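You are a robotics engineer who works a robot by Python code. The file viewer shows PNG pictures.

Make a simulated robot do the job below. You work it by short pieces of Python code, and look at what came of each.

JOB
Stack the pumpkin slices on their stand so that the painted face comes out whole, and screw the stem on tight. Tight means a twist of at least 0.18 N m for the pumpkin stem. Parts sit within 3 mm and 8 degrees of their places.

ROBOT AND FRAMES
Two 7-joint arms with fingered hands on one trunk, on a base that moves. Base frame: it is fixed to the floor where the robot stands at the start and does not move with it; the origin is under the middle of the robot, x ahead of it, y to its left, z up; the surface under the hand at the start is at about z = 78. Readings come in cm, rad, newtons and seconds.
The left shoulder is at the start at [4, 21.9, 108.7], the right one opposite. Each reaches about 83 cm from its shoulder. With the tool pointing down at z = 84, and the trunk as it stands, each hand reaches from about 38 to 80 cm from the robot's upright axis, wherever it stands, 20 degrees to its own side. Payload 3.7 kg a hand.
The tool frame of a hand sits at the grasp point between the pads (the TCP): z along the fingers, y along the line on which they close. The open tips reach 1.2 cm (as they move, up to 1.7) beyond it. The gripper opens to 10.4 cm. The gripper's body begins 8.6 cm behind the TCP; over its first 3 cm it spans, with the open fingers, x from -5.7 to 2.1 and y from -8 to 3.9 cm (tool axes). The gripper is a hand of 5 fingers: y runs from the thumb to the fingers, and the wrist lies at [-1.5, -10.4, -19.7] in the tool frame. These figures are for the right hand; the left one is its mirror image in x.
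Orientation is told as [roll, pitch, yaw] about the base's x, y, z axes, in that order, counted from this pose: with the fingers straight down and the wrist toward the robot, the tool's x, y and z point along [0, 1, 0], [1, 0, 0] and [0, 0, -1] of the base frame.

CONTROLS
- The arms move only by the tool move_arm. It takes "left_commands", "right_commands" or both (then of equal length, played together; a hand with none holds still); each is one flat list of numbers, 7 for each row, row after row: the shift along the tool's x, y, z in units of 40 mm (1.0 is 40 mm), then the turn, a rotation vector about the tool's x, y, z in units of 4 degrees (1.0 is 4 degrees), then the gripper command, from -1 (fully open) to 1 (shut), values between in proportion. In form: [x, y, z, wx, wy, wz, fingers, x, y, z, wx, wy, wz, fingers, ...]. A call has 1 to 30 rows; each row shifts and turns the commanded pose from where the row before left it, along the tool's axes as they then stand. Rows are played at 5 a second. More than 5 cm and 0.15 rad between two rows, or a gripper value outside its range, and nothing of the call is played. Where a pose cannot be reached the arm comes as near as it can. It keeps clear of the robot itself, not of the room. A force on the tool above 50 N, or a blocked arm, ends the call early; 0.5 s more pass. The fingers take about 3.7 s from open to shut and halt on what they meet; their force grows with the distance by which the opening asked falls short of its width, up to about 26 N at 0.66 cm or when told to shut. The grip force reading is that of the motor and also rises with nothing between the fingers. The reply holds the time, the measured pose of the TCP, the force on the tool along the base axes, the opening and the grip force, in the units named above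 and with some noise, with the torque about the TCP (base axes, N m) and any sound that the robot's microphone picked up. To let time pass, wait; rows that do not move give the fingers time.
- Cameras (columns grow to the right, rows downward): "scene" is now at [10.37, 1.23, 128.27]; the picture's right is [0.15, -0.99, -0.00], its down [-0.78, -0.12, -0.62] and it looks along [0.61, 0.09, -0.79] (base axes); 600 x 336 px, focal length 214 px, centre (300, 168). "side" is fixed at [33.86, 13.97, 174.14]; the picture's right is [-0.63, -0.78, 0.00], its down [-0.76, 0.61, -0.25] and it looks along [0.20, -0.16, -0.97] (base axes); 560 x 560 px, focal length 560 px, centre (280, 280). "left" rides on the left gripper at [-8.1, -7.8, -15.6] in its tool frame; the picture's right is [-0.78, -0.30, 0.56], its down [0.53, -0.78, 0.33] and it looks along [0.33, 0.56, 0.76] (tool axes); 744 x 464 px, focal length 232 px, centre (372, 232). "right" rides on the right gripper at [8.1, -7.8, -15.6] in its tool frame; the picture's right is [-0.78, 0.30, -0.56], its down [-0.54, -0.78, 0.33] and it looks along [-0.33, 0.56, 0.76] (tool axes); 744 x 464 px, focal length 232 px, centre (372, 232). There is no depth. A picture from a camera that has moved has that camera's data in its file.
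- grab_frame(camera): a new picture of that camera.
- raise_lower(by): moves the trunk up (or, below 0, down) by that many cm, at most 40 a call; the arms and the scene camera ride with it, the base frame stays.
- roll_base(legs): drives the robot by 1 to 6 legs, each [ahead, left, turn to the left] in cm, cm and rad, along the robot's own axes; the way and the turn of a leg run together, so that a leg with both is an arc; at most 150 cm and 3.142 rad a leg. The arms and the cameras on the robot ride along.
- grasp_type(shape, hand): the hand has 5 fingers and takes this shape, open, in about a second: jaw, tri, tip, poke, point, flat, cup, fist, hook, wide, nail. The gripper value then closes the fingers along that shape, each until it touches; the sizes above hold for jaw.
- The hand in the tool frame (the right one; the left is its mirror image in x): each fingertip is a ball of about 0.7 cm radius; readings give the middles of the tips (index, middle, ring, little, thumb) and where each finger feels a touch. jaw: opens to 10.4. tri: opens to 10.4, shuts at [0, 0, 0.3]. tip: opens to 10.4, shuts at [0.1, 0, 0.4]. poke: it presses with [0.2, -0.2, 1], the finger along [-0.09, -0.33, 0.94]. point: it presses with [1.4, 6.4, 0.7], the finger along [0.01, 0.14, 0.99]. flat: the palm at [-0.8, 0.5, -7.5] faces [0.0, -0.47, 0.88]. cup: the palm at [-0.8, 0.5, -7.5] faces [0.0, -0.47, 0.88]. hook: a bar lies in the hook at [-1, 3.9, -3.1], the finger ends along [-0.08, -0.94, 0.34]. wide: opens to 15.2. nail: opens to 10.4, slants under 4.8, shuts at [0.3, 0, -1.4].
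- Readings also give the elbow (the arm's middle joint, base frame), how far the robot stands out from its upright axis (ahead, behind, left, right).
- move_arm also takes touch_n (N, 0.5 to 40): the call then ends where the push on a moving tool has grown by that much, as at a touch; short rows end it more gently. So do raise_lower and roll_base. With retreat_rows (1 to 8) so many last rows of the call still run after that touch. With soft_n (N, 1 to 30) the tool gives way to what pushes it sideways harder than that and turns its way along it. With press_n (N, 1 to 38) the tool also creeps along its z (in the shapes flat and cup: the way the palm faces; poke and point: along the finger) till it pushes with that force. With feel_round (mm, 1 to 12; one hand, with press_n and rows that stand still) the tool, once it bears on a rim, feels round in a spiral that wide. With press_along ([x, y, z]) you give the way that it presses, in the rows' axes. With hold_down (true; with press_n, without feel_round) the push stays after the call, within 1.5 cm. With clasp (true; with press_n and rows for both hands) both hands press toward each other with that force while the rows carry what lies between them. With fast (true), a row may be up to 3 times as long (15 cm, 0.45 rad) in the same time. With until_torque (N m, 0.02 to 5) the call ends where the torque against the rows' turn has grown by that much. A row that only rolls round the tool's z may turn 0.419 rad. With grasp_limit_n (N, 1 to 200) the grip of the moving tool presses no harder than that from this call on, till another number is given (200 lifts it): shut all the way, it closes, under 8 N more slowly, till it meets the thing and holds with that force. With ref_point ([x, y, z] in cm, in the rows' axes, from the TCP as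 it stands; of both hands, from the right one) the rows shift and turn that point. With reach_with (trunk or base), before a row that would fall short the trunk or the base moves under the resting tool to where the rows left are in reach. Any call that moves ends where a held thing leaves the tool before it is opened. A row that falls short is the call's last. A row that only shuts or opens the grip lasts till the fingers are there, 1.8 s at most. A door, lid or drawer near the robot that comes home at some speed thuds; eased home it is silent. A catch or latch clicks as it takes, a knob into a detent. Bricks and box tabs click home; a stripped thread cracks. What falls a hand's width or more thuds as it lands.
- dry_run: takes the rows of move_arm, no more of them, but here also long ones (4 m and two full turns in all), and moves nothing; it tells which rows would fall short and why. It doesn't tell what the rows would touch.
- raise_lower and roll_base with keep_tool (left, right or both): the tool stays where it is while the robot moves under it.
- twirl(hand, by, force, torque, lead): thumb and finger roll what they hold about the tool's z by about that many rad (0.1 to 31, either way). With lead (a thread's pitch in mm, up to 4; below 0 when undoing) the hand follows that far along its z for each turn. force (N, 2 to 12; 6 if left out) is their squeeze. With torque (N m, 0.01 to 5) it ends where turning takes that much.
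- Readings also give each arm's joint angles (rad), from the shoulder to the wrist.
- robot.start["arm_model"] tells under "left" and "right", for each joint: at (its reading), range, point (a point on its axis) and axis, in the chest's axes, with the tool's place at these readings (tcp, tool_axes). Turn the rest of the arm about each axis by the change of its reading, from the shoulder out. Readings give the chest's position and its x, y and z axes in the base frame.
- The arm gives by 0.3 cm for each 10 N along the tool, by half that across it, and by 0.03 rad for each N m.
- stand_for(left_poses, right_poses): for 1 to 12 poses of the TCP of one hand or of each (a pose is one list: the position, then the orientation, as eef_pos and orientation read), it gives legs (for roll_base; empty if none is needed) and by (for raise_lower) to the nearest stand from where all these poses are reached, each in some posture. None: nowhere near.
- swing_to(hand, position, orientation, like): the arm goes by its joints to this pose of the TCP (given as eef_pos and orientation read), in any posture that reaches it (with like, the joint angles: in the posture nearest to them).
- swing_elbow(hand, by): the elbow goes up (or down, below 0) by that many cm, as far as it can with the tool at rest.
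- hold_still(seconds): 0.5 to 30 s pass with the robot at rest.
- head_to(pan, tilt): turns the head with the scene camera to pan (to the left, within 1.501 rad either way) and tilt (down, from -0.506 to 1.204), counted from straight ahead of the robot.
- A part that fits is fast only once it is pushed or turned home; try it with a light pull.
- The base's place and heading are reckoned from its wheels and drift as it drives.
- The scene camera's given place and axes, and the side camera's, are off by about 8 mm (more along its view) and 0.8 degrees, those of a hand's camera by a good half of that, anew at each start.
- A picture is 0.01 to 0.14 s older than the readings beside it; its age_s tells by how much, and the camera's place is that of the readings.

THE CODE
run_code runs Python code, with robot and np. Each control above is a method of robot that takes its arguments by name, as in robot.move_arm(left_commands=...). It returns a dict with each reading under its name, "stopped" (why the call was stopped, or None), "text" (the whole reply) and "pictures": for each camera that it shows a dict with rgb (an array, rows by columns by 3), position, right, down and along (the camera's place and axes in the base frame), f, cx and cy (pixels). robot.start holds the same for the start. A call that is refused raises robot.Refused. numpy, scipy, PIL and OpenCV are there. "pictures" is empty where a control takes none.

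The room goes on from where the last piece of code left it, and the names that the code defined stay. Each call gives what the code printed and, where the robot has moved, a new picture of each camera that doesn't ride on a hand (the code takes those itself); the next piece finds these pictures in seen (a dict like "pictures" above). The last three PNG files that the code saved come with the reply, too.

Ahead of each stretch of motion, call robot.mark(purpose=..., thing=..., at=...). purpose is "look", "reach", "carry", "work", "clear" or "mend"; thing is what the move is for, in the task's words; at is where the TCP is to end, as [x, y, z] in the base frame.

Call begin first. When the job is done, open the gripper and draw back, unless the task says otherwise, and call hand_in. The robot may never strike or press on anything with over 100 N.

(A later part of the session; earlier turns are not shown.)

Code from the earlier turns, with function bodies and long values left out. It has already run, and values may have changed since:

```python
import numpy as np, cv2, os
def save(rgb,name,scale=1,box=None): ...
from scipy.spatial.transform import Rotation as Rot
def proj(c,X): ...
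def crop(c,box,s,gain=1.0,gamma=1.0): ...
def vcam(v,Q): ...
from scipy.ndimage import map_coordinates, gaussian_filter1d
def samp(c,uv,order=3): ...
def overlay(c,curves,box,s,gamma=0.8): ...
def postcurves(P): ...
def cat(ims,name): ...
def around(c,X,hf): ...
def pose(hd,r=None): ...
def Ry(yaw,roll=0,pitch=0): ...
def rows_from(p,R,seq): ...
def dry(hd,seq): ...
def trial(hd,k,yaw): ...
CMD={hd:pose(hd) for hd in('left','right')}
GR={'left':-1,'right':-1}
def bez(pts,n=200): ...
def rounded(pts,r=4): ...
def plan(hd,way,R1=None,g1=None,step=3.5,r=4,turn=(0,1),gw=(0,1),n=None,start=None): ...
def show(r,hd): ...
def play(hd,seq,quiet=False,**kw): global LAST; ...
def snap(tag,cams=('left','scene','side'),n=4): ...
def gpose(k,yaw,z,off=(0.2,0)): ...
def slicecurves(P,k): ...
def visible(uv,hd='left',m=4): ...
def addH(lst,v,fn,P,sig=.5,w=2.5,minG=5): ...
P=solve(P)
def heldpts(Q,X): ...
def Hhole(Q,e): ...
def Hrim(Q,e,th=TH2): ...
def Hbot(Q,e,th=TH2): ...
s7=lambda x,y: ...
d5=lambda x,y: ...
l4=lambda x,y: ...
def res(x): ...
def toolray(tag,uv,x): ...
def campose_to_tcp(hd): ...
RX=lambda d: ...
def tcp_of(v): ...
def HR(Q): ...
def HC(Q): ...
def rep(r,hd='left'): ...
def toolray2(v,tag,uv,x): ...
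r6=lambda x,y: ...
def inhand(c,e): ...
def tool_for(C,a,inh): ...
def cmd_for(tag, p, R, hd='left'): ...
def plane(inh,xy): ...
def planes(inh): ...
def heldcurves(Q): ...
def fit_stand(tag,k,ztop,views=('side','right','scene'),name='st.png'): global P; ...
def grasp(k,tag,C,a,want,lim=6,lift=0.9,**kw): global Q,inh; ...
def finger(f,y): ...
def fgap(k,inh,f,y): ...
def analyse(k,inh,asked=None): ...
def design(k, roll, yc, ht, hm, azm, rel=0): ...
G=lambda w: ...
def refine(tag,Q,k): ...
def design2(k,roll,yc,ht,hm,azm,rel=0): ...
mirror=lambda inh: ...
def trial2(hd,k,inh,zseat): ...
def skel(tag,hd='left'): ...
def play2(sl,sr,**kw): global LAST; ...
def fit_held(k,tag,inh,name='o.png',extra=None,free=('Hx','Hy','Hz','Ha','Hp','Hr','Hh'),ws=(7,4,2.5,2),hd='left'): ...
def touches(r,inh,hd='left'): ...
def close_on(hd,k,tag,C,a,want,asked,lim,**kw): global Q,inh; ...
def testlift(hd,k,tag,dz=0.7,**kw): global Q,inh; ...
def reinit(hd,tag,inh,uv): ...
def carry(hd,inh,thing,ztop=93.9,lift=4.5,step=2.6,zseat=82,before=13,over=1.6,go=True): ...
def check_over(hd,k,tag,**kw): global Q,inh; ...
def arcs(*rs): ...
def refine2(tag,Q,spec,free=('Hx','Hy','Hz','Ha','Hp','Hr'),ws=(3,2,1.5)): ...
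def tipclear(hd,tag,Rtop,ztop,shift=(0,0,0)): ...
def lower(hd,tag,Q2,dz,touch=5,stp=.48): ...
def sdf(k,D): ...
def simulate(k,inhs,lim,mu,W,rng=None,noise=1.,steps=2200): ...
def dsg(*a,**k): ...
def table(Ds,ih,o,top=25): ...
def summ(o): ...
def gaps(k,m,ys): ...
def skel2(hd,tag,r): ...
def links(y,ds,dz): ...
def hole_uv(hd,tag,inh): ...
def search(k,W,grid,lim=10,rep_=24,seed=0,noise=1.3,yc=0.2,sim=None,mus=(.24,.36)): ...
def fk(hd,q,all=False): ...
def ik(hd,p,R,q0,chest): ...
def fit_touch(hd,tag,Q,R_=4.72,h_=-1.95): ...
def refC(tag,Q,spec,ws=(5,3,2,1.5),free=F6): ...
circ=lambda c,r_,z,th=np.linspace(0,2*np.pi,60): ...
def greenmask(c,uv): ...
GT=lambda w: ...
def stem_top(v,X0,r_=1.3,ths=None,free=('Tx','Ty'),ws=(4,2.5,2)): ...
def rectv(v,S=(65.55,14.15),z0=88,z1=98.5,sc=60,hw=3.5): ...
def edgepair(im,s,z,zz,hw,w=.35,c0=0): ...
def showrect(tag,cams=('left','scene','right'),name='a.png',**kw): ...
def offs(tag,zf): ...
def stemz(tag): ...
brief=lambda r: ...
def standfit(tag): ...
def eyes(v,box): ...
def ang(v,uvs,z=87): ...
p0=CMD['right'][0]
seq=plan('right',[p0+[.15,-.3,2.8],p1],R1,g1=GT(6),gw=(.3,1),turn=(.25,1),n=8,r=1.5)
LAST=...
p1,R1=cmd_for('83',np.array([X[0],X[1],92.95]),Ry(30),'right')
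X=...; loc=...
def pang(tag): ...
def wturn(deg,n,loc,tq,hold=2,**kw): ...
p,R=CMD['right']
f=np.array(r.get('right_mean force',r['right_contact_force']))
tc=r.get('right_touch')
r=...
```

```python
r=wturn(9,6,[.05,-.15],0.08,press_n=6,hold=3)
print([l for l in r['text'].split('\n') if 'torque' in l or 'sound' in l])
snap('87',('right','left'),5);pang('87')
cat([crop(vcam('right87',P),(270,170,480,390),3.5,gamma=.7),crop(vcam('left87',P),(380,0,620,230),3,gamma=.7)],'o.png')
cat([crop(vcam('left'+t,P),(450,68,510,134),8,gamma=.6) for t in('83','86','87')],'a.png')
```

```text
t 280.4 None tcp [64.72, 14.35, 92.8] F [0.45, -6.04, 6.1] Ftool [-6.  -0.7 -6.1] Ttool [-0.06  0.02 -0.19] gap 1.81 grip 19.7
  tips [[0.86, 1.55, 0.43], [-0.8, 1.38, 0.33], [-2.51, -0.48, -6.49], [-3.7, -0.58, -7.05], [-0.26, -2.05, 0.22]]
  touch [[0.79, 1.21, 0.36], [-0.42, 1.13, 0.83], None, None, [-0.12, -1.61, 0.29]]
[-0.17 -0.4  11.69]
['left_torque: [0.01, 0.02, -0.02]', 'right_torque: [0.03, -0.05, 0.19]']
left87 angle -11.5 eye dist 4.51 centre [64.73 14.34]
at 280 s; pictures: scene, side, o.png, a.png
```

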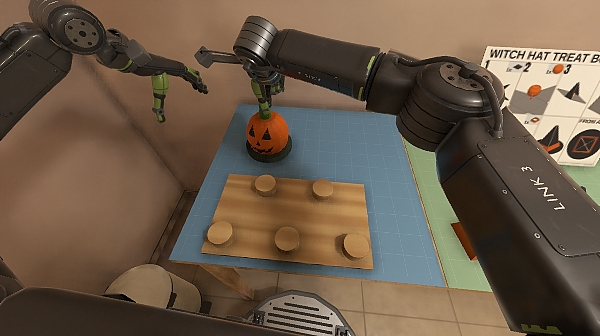

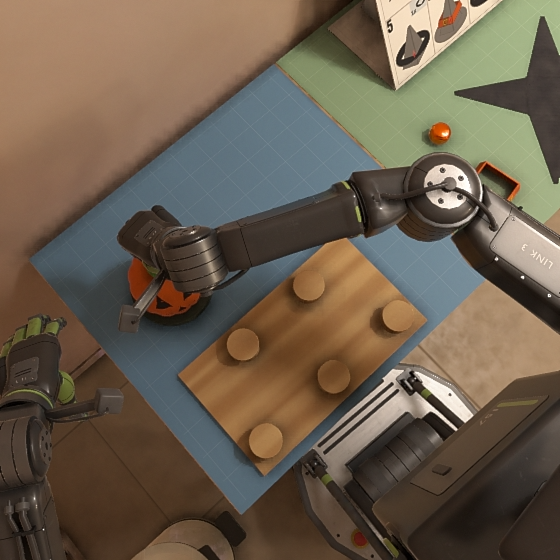

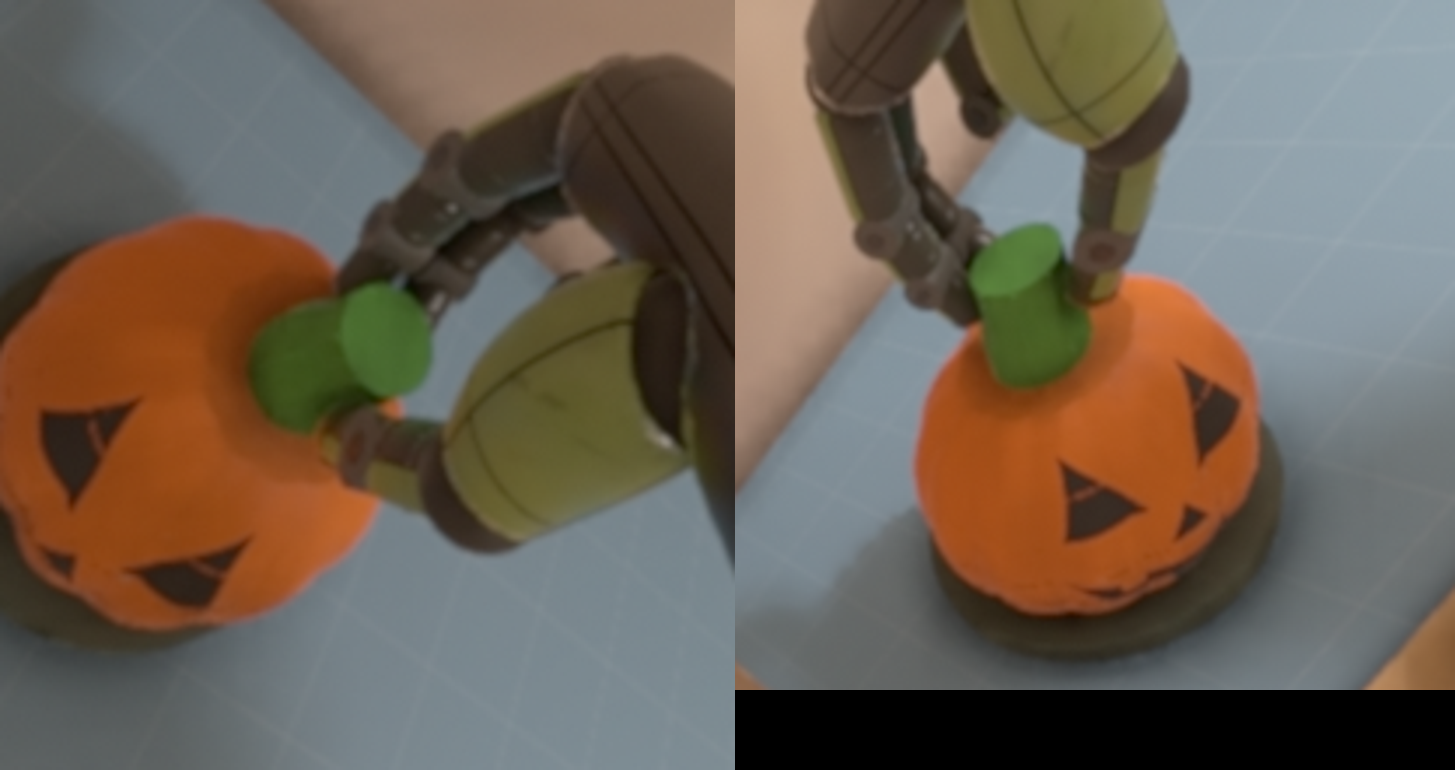

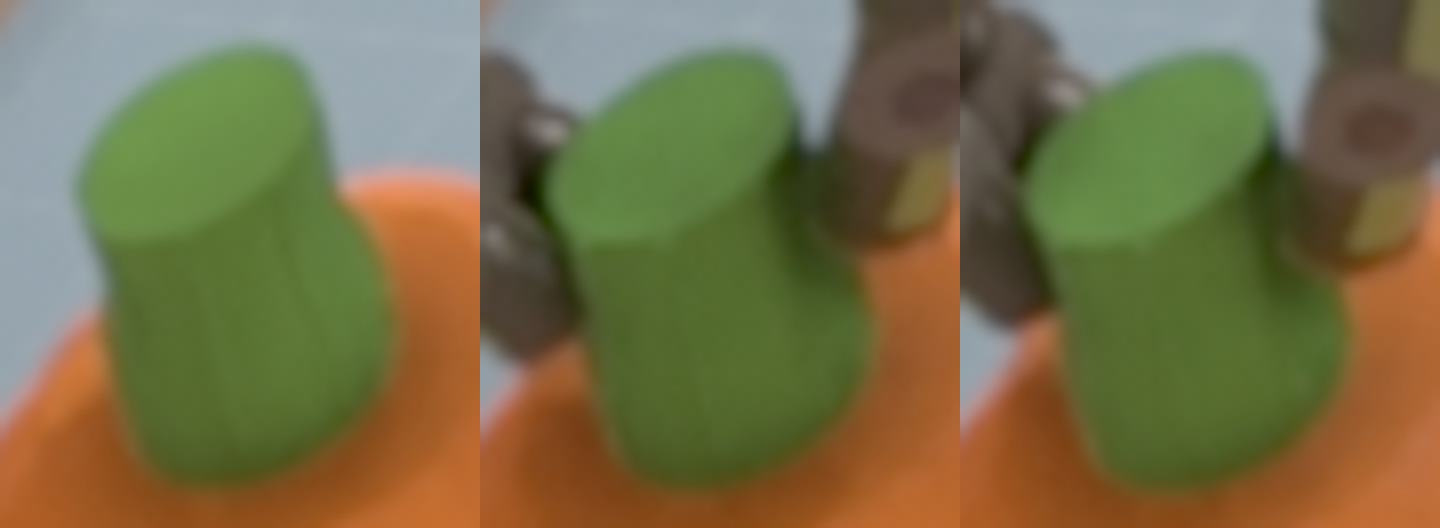

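```python
def wturn(deg,n,loc,tq,hold=2,**kw):
    p,R=CMD['right'];l=np.array([loc[0],loc[1],0]);c=p+R@l;seq=[]
    f=np.array(LAST.get('right_mean force',LAST['right_contact_force']))*[1,1,0];sh=f/32
    for i in range(1,n+1):
        Ri=R@Rot.from_euler('z',deg*i/n,degrees=True).as_matrix();seq.append((c+sh*min(1,i/2)-Ri@l,Ri,1))
    t=robot.dry_run(right_commands=rows_from(p,R,seq))['text']
    if not t.startswith('every'): print(t);return
    r=play('right',seq+[seq[-1]]*hold,quiet=True,until_torque=tq,**kw);rep(r,'right');print(np.degrees(r['right_orientation']),r['right_joint angles']);return r
r=wturn(12,6,[.1,-.12],0.08,press_n=6,hold=2)
snap('88',('right','left'),5);pang('88')
cat([crop(vcam('left'+t,P),(450,68,510,134),8,gamma=.6) for t in('86','87','88')],'a.png')
```

```text
t 282.7 None tcp [64.64, 14.12, 92.95] F [-2.95, -6.33, 6.43] Ftool [-6.4 -2.8 -6.5] Ttool [ 0.02  0.01 -0.09] gap 1.75 grip 19.9
  tips [[0.76, 1.83, 0.4], [-0.83, 0.21, -0.16], [-2.51, -0.48, -6.49], [-3.7, -0.58, -7.05], [0.21, -1.8, 0.22]]
  touch [[0.8, 1.38, 0.35], [-0.26, 0.09, 0.03], None, None, [0.4, -1.28, 0.22]]
[ 0.11 -0.29 -0.74] [1.682, -0.243, -1.604, 0.988, -2.07, 1.377, -1.84]
left88 angle -10.4 eye dist 4.59 centre [64.92 14.76]
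at 283 s; pictures: scene, side, a.png
```

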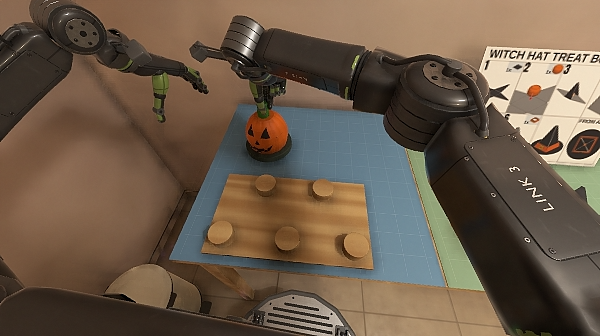

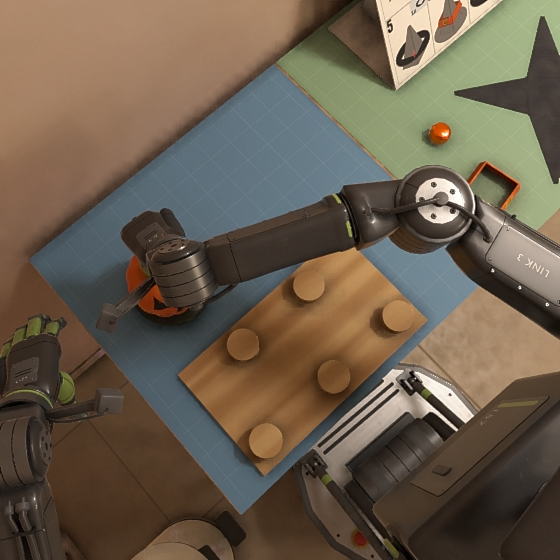

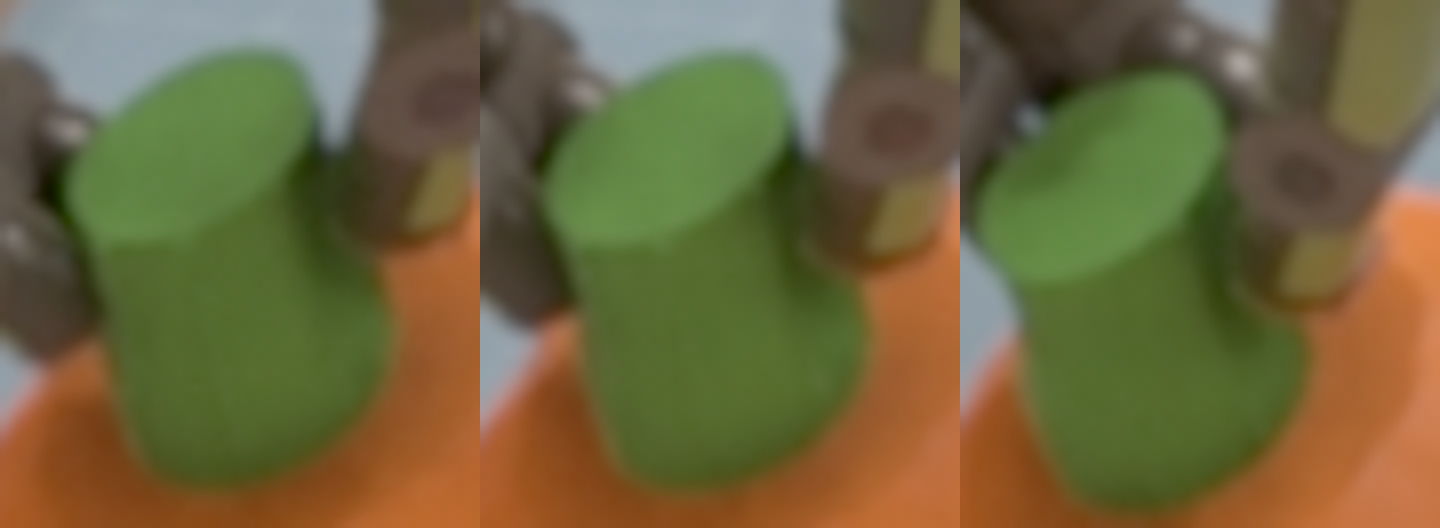

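```python
p,R=CMD['right'];robot.mark(purpose='mend',thing='pumpkin stem',at=[64.5,14.8,92.9])
r=play('right',[(p,R,GT(4.6))]*3,quiet=True);rep(r,'right')
snap('89',('right','left'),4);pang('89');pm,Rm=tcp_of('right89');X=stem_top('right89',[64.56,14.66,93.8],ths=np.radians(np.arange(170,400,6.)),ws=(8,5,3,2));print(pm,X,Rm.T@(X-pm))
cat([overlay(vcam('right89',P),[circ(X,1.3,X[2])],(270,170,480,390),3.5),crop(vcam('left89',P),(380,0,620,230),3,gamma=.7)],'o.png')
```

```text
t 285.2 None tcp [64.76, 14.07, 92.92] F [-0.54, -1.53, 0.36] Ftool [-1.5 -0.5 -0.4] Ttool [-0.03  0.03  0.03] gap 4.54 grip 0.1
  tips [[0.87, 3.0, 0.39], [-0.93, 3.05, 0.38], [-2.55, -0.62, -5.46], [-3.64, -0.93, -6.25], [0.06, -3.05, 0.3]]
  touch None
left89 angle -11.7 eye dist 4.5 centre [64.73 14.38]
rms 0.8554815829076031 37
Tx=64.553±0.010, Ty=14.551±0.014, Tr=1.304±0.009
[64.61 14.09 92.87] [64.55 14.55 93.8 ] [ 0.46 -0.06 -0.92]
at 285 s; pictures: scene, side, o.png
```

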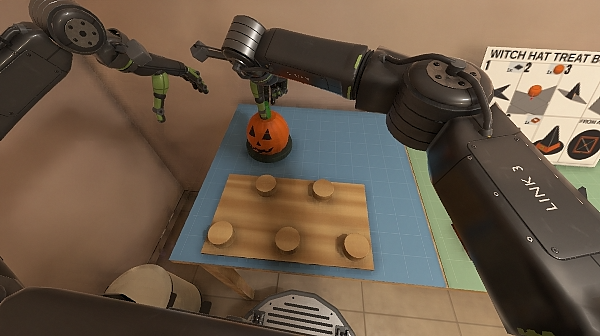

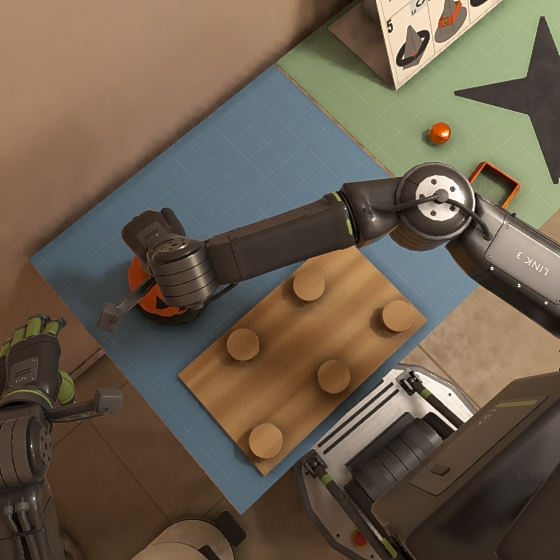

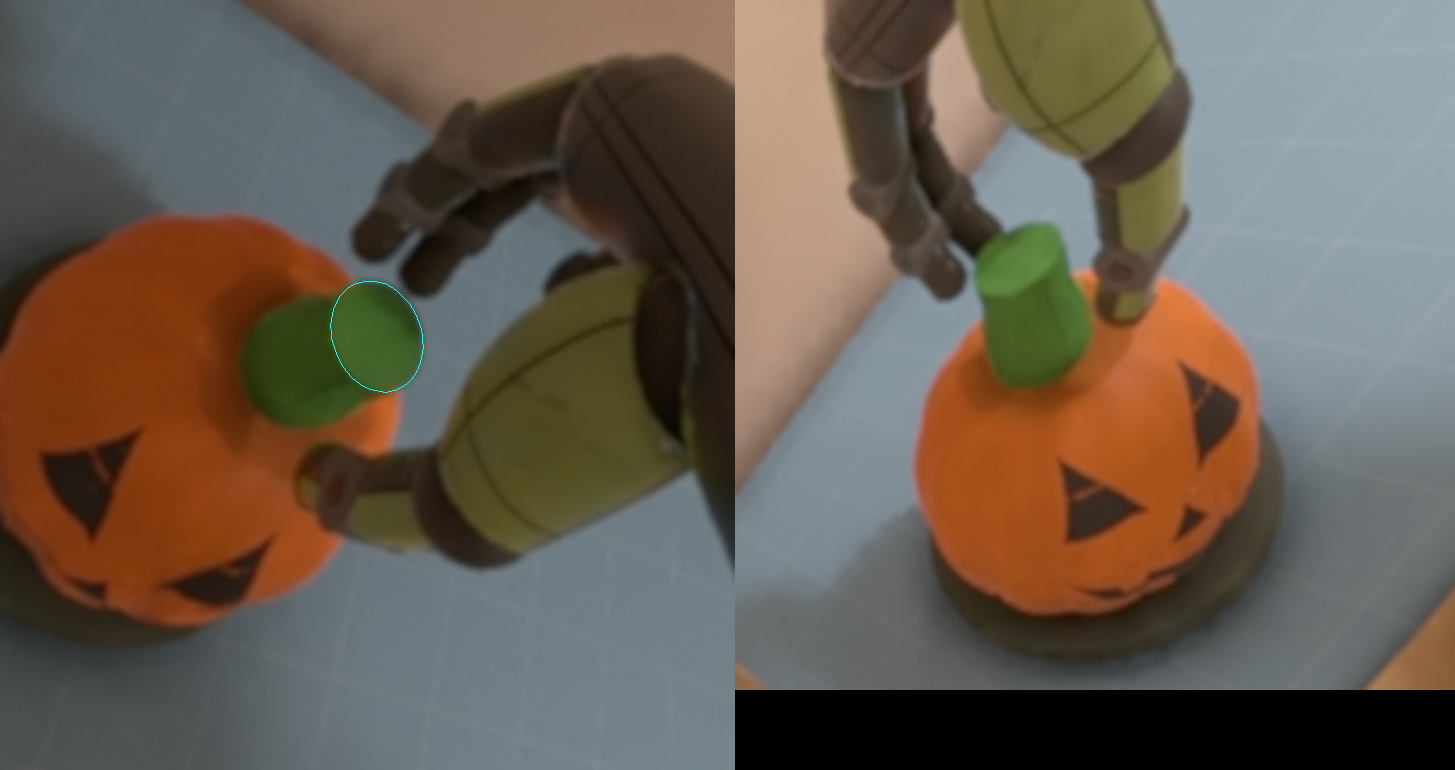

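```python
Rw=Ry(38);want=np.array([-.22,-.1,0]);X=np.array([64.56,14.6,93.8])
p1,R1=cmd_for('89',np.array([X[0],X[1],93.05])-Rw@want,Rw,'right')
seq=plan('right',[p1],R1,g1=GT(4.0),gw=(.6,1),n=8)
t=robot.dry_run(right_commands=rows_from(*CMD['right'],seq))['text'];print(t)
if t.startswith('every'):
    r=play('right',seq,quiet=True);rep(r,'right')
    snap('90',('right',),4);pm,Rm=tcp_of('right90');X=stem_top('right90',X,ths=np.radians(np.arange(210,430,6.)),ws=(8,5,3,2));loc=Rm.T@(X-pm);print(pm,X,loc)
    e=(loc-want)*[1,1,0]
    if np.linalg.norm(e)<.45:
        p,R=CMD['right'];p=p+R@e*.8
        r=play('right',[(p,R,GT(4.0))]+[(p,R,1)]*4,quiet=True,grasp_limit_n=7.8);rep(r,'right')
        snap('91',('right','left'),3);pm,Rm=tcp_of('right91');X=stem_top('right91',X,ths=np.radians(np.arange(210,430,6.)),ws=(6,4,2));loc=Rm.T@(X-pm);print(loc)
        cat([overlay(vcam('right91',P),[circ(X,1.3,X[2])],(270,170,480,390),3.5),crop(vcam('left91',P),(380,0,620,230),3,gamma=.7)],'o.png')
```

```text
every row is in reach
right fingertips at the last pose, as now bent (base frame): [[66.3, 17.6, 92.4], [67.4, 16.2, 92.4], [65.5, 12.7, 98.3], [66.0, 11.7, 99.0], [62.0, 13.2, 92.5]]
t 287.1 None tcp [64.65, 15.02, 92.71] F [0.5, -0.6, 0.6] Ftool [-0.8  0.  -0.6] Ttool [0.   0.   0.01] gap 4.02 grip 0.0
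  tips [[0.92, 2.64, 0.4], [-0.91, 2.68, 0.35], [-2.55, -0.62, -5.46], [-3.61, -0.84, -6.14], [0.03, -2.78, 0.3]]
  touch None
rms 1.2688245418952646 35
Tx=64.415±0.024, Ty=14.638±0.019, Tr=1.428±0.019
[64.45 15.04 92.71] [64.42 14.64 93.8 ] [-0.3  -0.28 -1.09]
t 289.6 None tcp [64.49, 15.05, 92.76] F [0.84, 2.08, 0.32] Ftool [ 1.1  1.9 -0.3] Ttool [-0.01  0.03  0.01] gap 1.97 grip 7.2
  tips [[0.92, 1.46, 0.47], [-0.92, 1.58, 0.39], [-2.46, -0.68, -6.37], [-3.62, -0.77, -6.91], [-0.06, -2.27, 0.32]]
  touch [[0.51, 1.03, 0.47], [-0.77, 1.11, 0.46], None, None, [-0.08, -1.72, 0.38]]
rms 1.6715758991741871 36
Tx=64.532±0.017, Ty=14.759±0.025, Tr=1.478±0.018
[-0.34 -0.21 -1.  ]
at 290 s; pictures: scene, side, o.png
```

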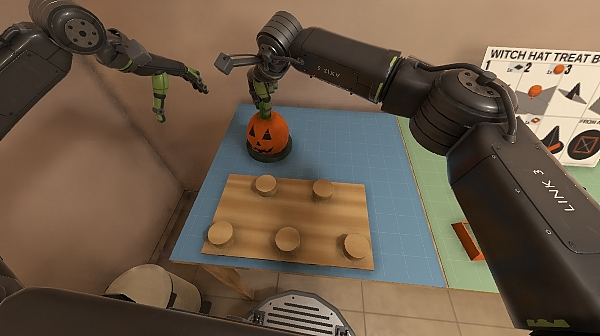

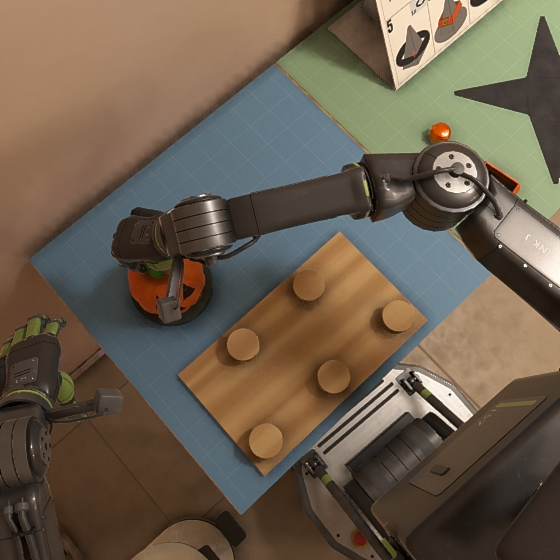

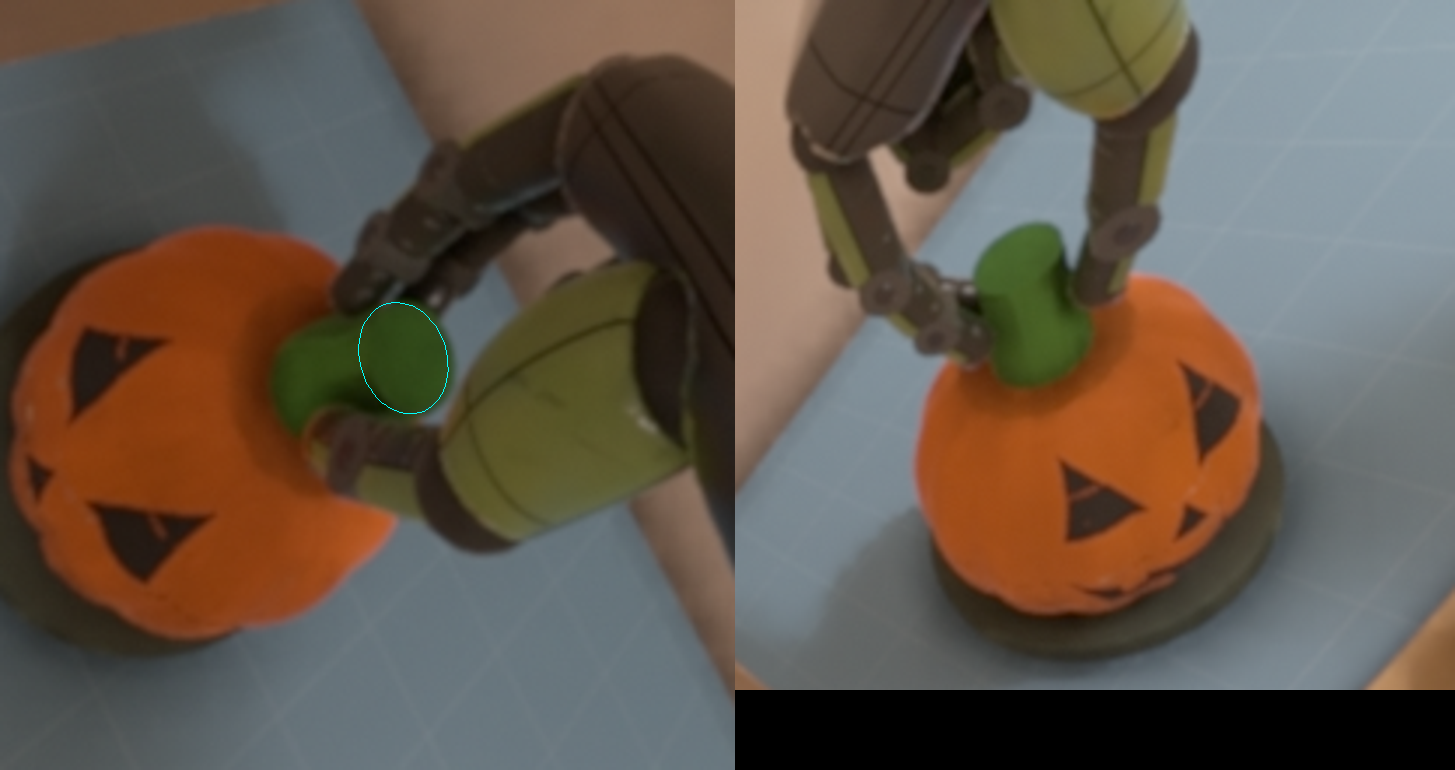

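```python
robot.mark(purpose='work',thing='pumpkin stem',at=[64.5,14.9,92.7])
def fine(r):
    f=np.array(r.get('right_mean force',r['right_contact_force']));tc=r.get('right_touch');tp=r['right_fingertips']
    return np.hypot(*f[:2])<5.5 and tc and all(tc[i] for i in(0,1,4)) and tp[0][1]>1.0 and tp[1][1]>1.2 and not r['stopped']
p,R=CMD['right'];r=play('right',[(p,R,1)]*3,quiet=True,grasp_limit_n=20,press_n=5);rep(r,'right')
if fine(r): r=wturn(15,6,[-.3,-.25],0.30,press_n=5,hold=1)
if r and fine(r) and r['right_torque'][2]<.27: r=wturn(14,6,[-.3,-.25],0.09,press_n=5,hold=2)
snap('92',('right','left'),5);pang('92')
cat([crop(vcam('left'+t,P),(450,68,510,134),8,gamma=.6) for t in('89','91','92')],'a.png')
```

```text
t 290.5 None tcp [64.52, 15.03, 92.74] F [0.23, 2.6, 3.46] Ftool [ 1.9  1.8 -3.5] Ttool [-0.03 -0.02  0.05] gap 1.66 grip 20.7
  tips [[0.91, 1.19, 0.33], [-0.72, 1.63, 0.51], [-2.48, -0.39, -6.58], [-3.76, -0.61, -7.08], [0.14, -2.26, 0.3]]
  touch [[0.66, 0.87, 0.41], [-0.48, 1.13, 0.68], None, None, [-0.09, -1.65, 0.36]]
t 292.3 None tcp [64.43, 15.32, 92.8] F [-1.1, 5.1, 3.9] Ftool [ 5.1  1.  -3.9] Ttool [-0.02  0.01 -0.26] gap 1.57 grip 19.7
  tips [[0.93, 1.02, 0.42], [-0.89, 1.56, 0.45], [-2.48, -0.39, -6.58], [-3.76, -0.61, -7.08], [-0.3, -1.99, 0.29]]
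  touch [[0.52, 0.77, 0.46], [-0.91, 1.17, 0.49], None, None, [-0.3, -1.64, 0.29]]
[ 0.06 -0.11 23.66] [1.656, -0.147, -1.569, 1.063, -1.981, 1.159, -2.248]
t 294.4 None tcp [64.99, 15.26, 92.69] F [7.37, 4.79, 6.45] Ftool [ 3.6  8.1 -6.4] Ttool [ 0.02 -0.11 -0.01] gap 0.22 grip 20.2
  tips [[0.87, 0.54, 0.39], [-0.82, 0.26, 0.08], [-2.48, -0.39, -6.58], [-3.76, -0.61, -7.08], [0.85, -0.31, -0.1]]
  touch [None, [-0.79, -0.28, 0.21], None, None, [-0.09, -1.65, -1.82]]
[ 0.11 -0.29  9.11] [1.681, -0.22, -1.604, 1.0, -2.035, 1.272, -1.997]
left92 angle -10.3 eye dist 4.28 centre [63.53 13.31]
at 295 s; pictures: scene, side, a.png
```

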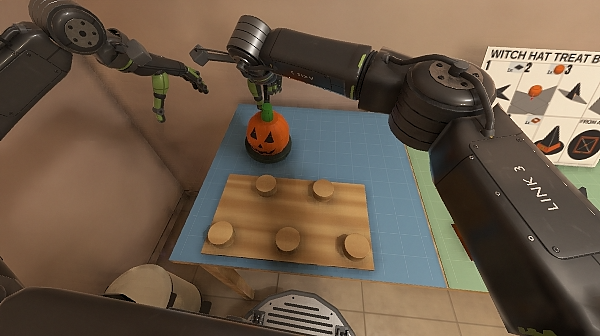

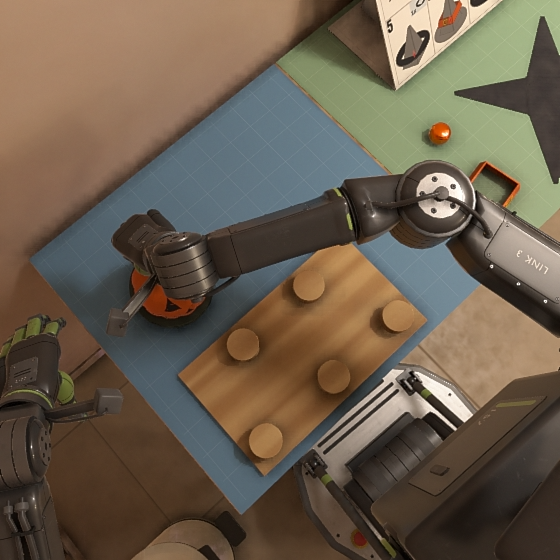

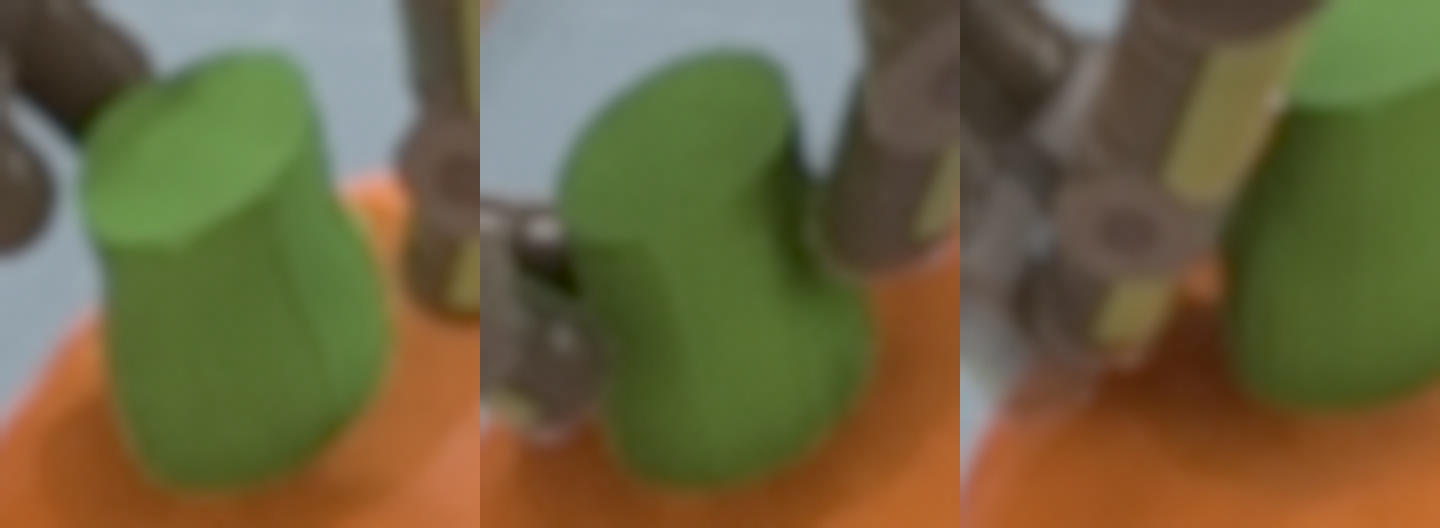

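```python
brief(LAST)
snap('93',('right','left','scene','side'),4)
cat([crop(vcam('right93',P),(260,190,480,410),3.2,gamma=.7),crop(vcam('left93',P),(380,0,620,230),3,gamma=.7)],'a.png')
cat([crop(vcam('scene93',P),(230,80,310,170),8),crop(vcam('side93',P),(110,215,230,345),5)],'b.png')
```

```text
t: 294.4
right_eef_pos: [64.99, 15.26, 92.69]
right_orientation: [0.002, -0.005, 0.159]
right_contact_force: [6.8, 4.0, 5.7]
right_mean force: [7.37, 4.79, 6.45]
right_torque: [-0.11, 0.0, 0.01]
right_finger_gap: 0.22
right_grasp_force: 20.2
right_shape: tri
right_fingertips: [[0.87, 0.54, 0.39], [-0.82, 0.26, 0.08], [-2.48, -0.39, -6.58], [-3.76, -0.61, -7.08], [0.85, -0.31, -0.1]]
right_touch: [-, [-0.79, -0.28, 0.21], -, -, [-0.09, -1.65, -1.82]]
right_joint angles: [1.681, -0.22, -1.604, 1.0, -2.035, 1.272, -1.997]
right_elbow: [42.17, -14.99, 112.21]
right joints allow a turn about the tool's z of: [0.349, -0.698]
robot x, y, heading: [8.09, -2.11, -0.005]
at 295 s; pictures: a.png, b.png
```

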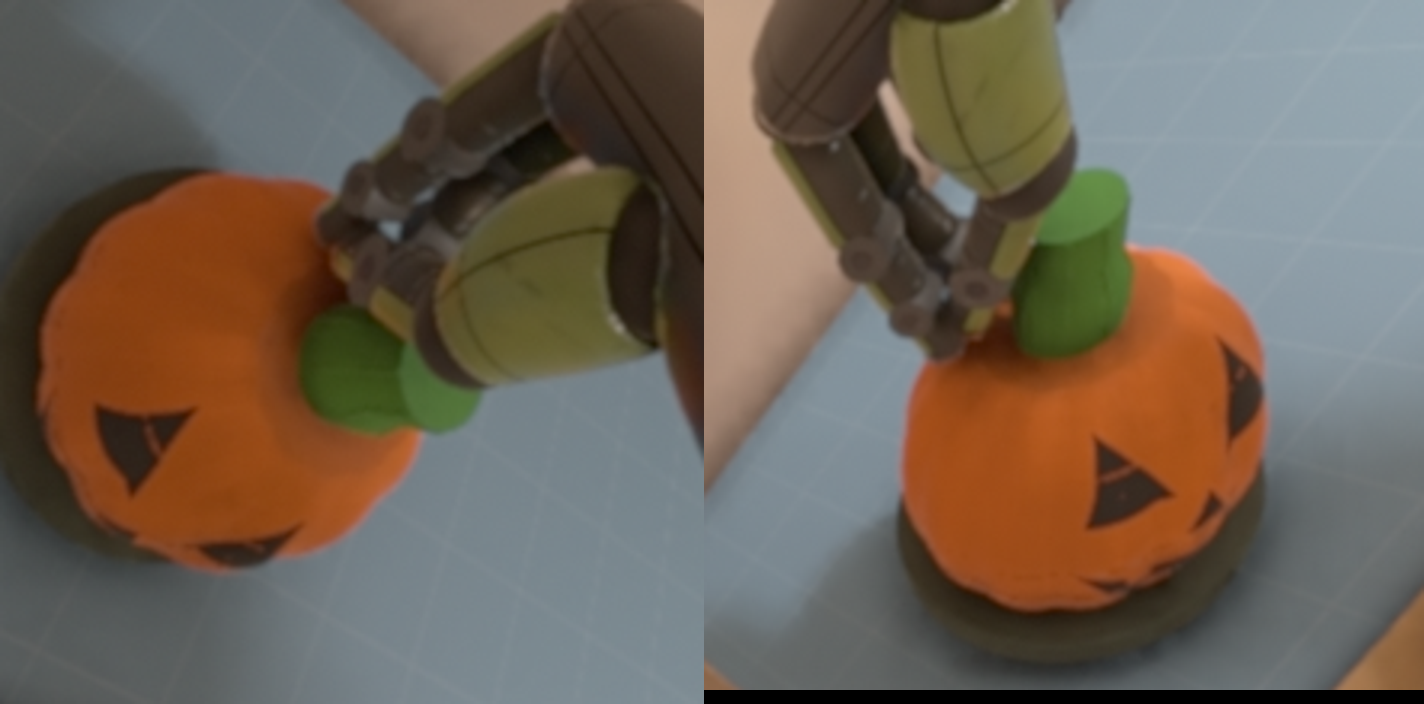

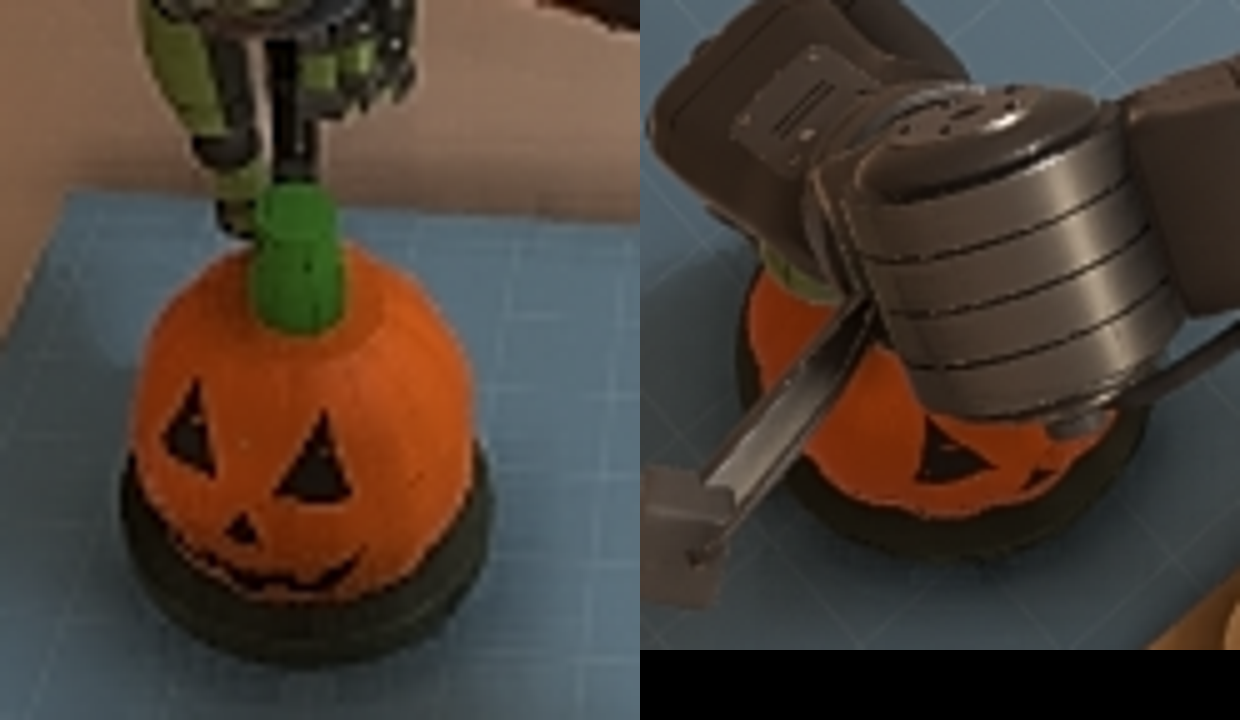

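```python
p,R=CMD['right'];d=np.array([0.84,0.54,0]);p1=p+d*2.3+[0,0,-.2]
robot.mark(purpose='mend',thing='pumpkin stand',at=list(map(float,p1)))
seq=plan('right',[p1],n=12);seq+=[seq[-1]]*2
r=play('right',seq,quiet=True);rep(r,'right')
snap('94',('right','left','scene','side'),4);pang('94')
cat([crop(vcam('right94',P),(240,190,460,410),3.2,gamma=.7),crop(vcam('left94',P),(380,0,620,230),3,gamma=.7)],'a.png')
```

```text
t 297.9 None tcp [66.61, 16.49, 92.14] F [3.27, 2.39, 0.28] Ftool [ 1.8  3.6 -0.3] Ttool [ 0.   -0.03  0.02] gap 0.0 grip 20.2
  tips [[1.0, 0.24, 0.41], [-1.08, -0.67, -0.05], [-2.48, -0.39, -6.58], [-3.76, -0.61, -7.08], [0.05, 0.19, -0.11]]
  touch [None, None, None, None, [-0.36, -1.83, -1.98]]
left94 angle -8.9 eye dist 4.47 centre [64.28 14.62]
at 298 s; pictures: scene, side, a.png
```

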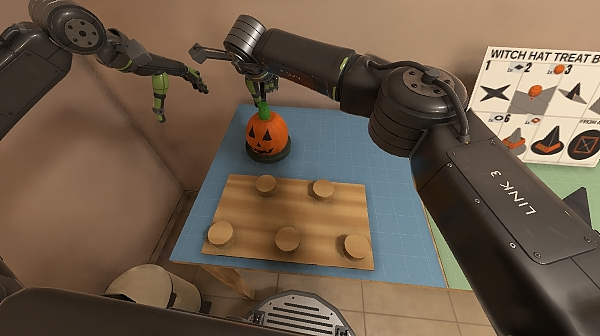

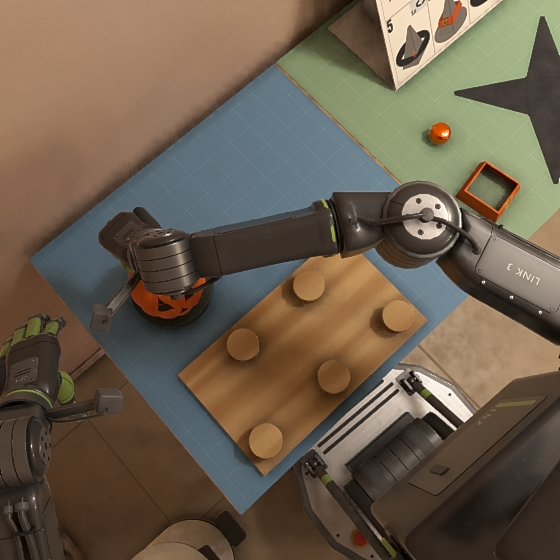

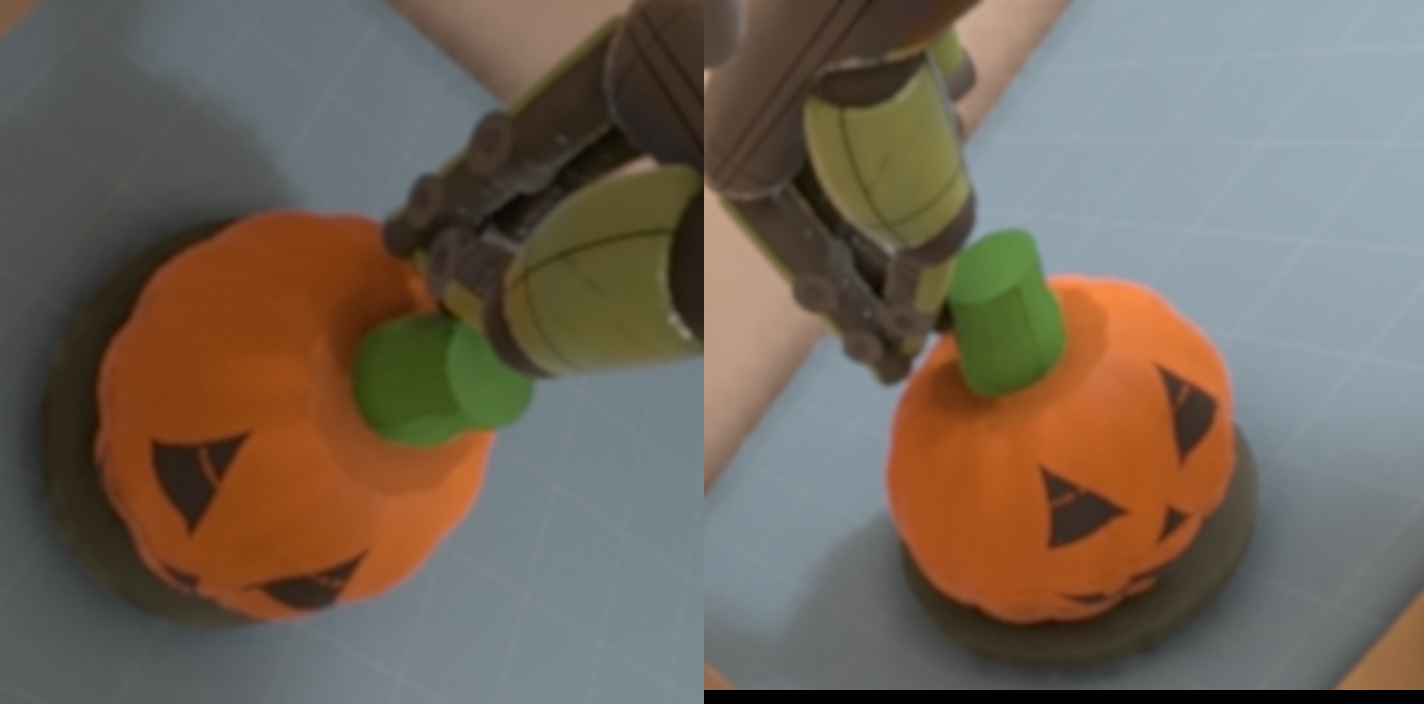

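```python
p,R=CMD['right'];d=np.array([0.84,0.54,0]);p1=p+d*1.0+[0,0,.3];pe=np.array([54,-14,99.])
s1=[(p+(p1-p)*i/5,R,1) for i in range(1,6)]
s2=plan('right',[p1+[0,0,7.5],pe],Ry(5),g1=-1,gw=(.2,.8),turn=(.3,1),start=(p1,R),r=3,step=3.4)
t=robot.dry_run(right_commands=rows_from(p,R,s1+s2))['text'];print(t,len(s1+s2))
if t.startswith('every'):
    robot.mark(purpose='clear',thing='pumpkin stem',at=list(map(float,pe)))
    r=play('right',s1+s2,quiet=True);rep(r,'right')
    snap('95',('right','left','scene','side'),6);pang('95')
    cat([crop(vcam('scene95',P),(230,80,310,170),8),crop(vcam('side95',P),(110,215,230,345),5),crop(vcam('left95',P),(400,20,600,240),3,gamma=.8)],'a.png')
```

```text
every row is in reach
right fingertips at the last pose, as now bent (base frame): [[53.6, -13.1, 98.4], [52.9, -15.1, 98.8], [53.4, -16.6, 105.4], [53.3, -17.8, 105.9], [53.7, -14.0, 98.9]] 22
t 298.9 stopped in row 3 (right hand): the held thing left the tool; the commanded pose is now the measured one tcp [66.93, 16.65, 92.4] F [0.6, 0.7, -0.3] Ftool [0.6 0.7 0.3] Ttool [ 0.02  0.02 -0.03] gap 0.0 grip 17.8
  tips [[1.01, 0.05, 0.44], [-0.97, -0.83, -0.19], [-2.48, -0.39, -6.58], [-3.76, -0.61, -7.08], [0.12, 0.24, -0.15]]
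  touch None
left95 angle -8.7 eye dist 4.49 centre [64.28 14.63]
at 299 s; pictures: scene, side, a.png
```

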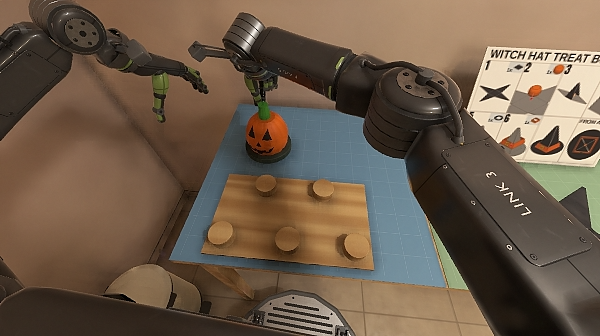

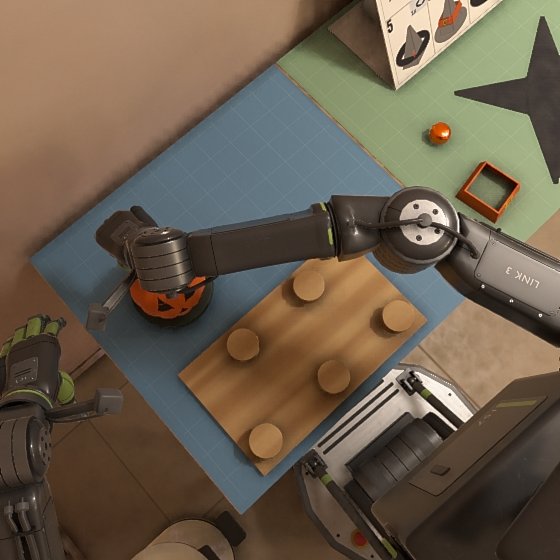

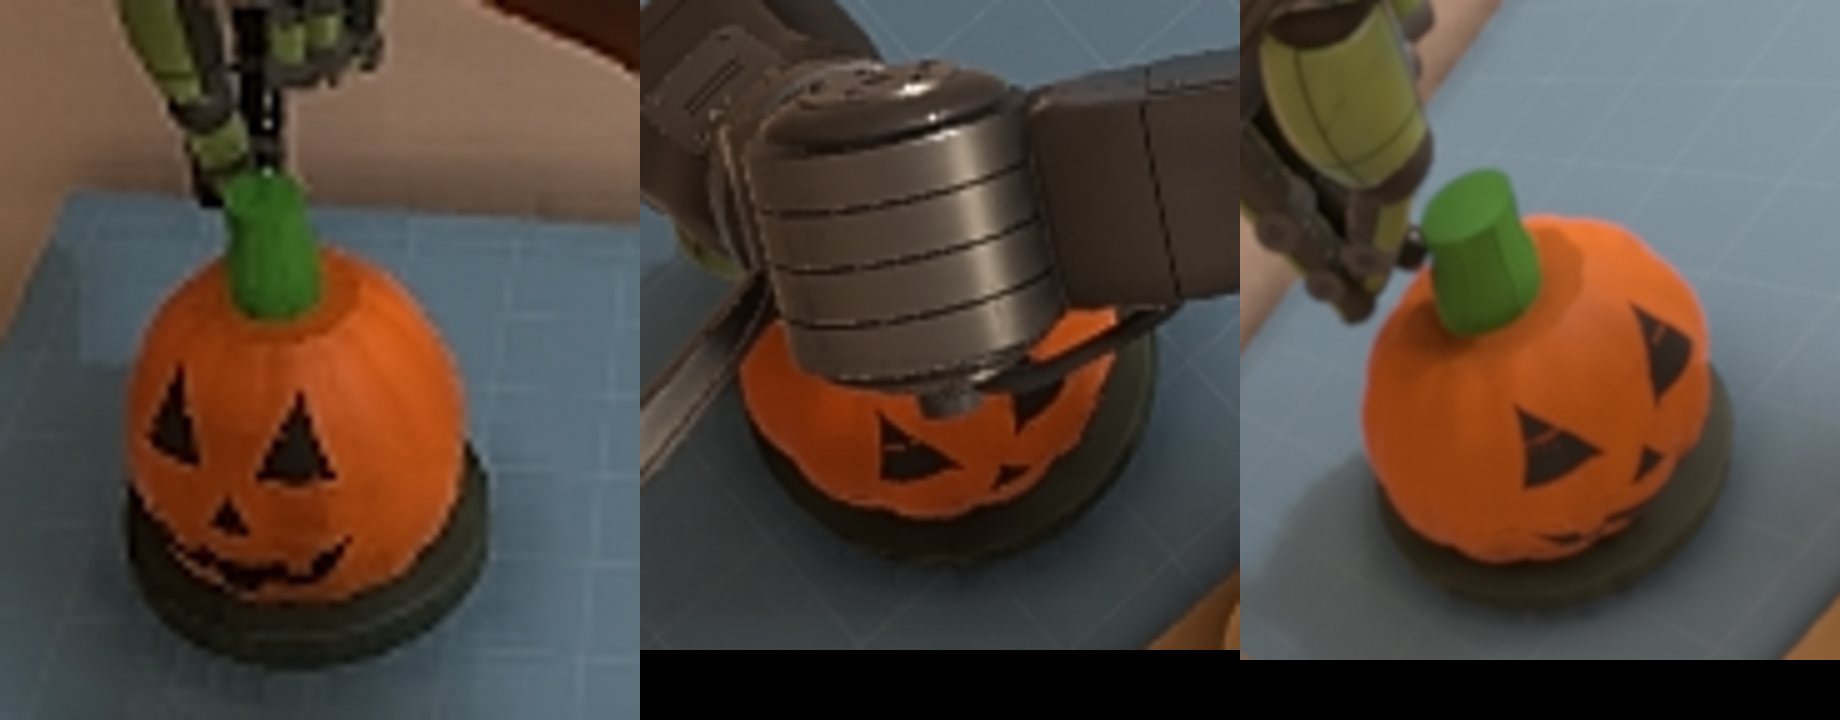

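```python
rows=[];prof={}
for tag,cen,pa in(('83',(64.74,14.35),-11.2),('89',(64.73,14.38),-11.7),('95',(64.28,14.63),-8.7)):
    c=vcam('left'+tag,P);X=stem_top('left'+tag,[cen[0]-.15,cen[1]+.2,93.7],ws=(6,4,2))
    th=np.radians(np.linspace(90,230,560)+pa);zz=np.linspace(93.5,90.1,170);rr=np.interp(zz,[89.65,90.05,91.15,92.05,93.7],[1.5,1.6,1.6,1.3,1.3])
    Pn=np.stack([X[0]+rr[:,None]*np.cos(th),X[1]+rr[:,None]*np.sin(th),zz[:,None]+0*th],-1)
    g=samp(c,proj(c,Pn.reshape(-1,3)).reshape(170,560,2))[...,1];h=g/gaussian_filter1d(g,30,axis=1,mode='nearest');prof[tag]=h[10:150].mean(0)
    rows+=[np.clip(128+(h-1)*1400,0,255),np.zeros((6,560))]
save(np.vstack(rows),'a.png',2)
for a,b in(('83','89'),('89','95'),('83','95')):
    sc=[(np.corrcoef(prof[a][60+max(0,k):500+min(0,k)],prof[b][60-min(0,k):500-max(0,k)])[0,1],k/4) for k in range(-200,200)];sc.sort(reverse=True);print(a,b,'clockwise deg',sc[0])
```

```text
rms 1.0110490390876186 39
Tx=64.741±0.012, Ty=14.410±0.010, Tr=1.314±0.008
rms 1.626136791631862 39
Tx=64.776±0.015, Ty=14.479±0.014, Tr=1.348±0.011
rms 1.1164402492382517 39
Tx=64.301±0.013, Ty=14.719±0.010, Tr=1.315±0.008
83 89 clockwise deg (np.float64(0.8418497559442442), -49.0)
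89 95 clockwise deg (np.float64(0.9535900445949455), 6.25)
83 95 clockwise deg (np.float64(0.8597307972019219), -42.75)
at 299 s; pictures: a.png
```

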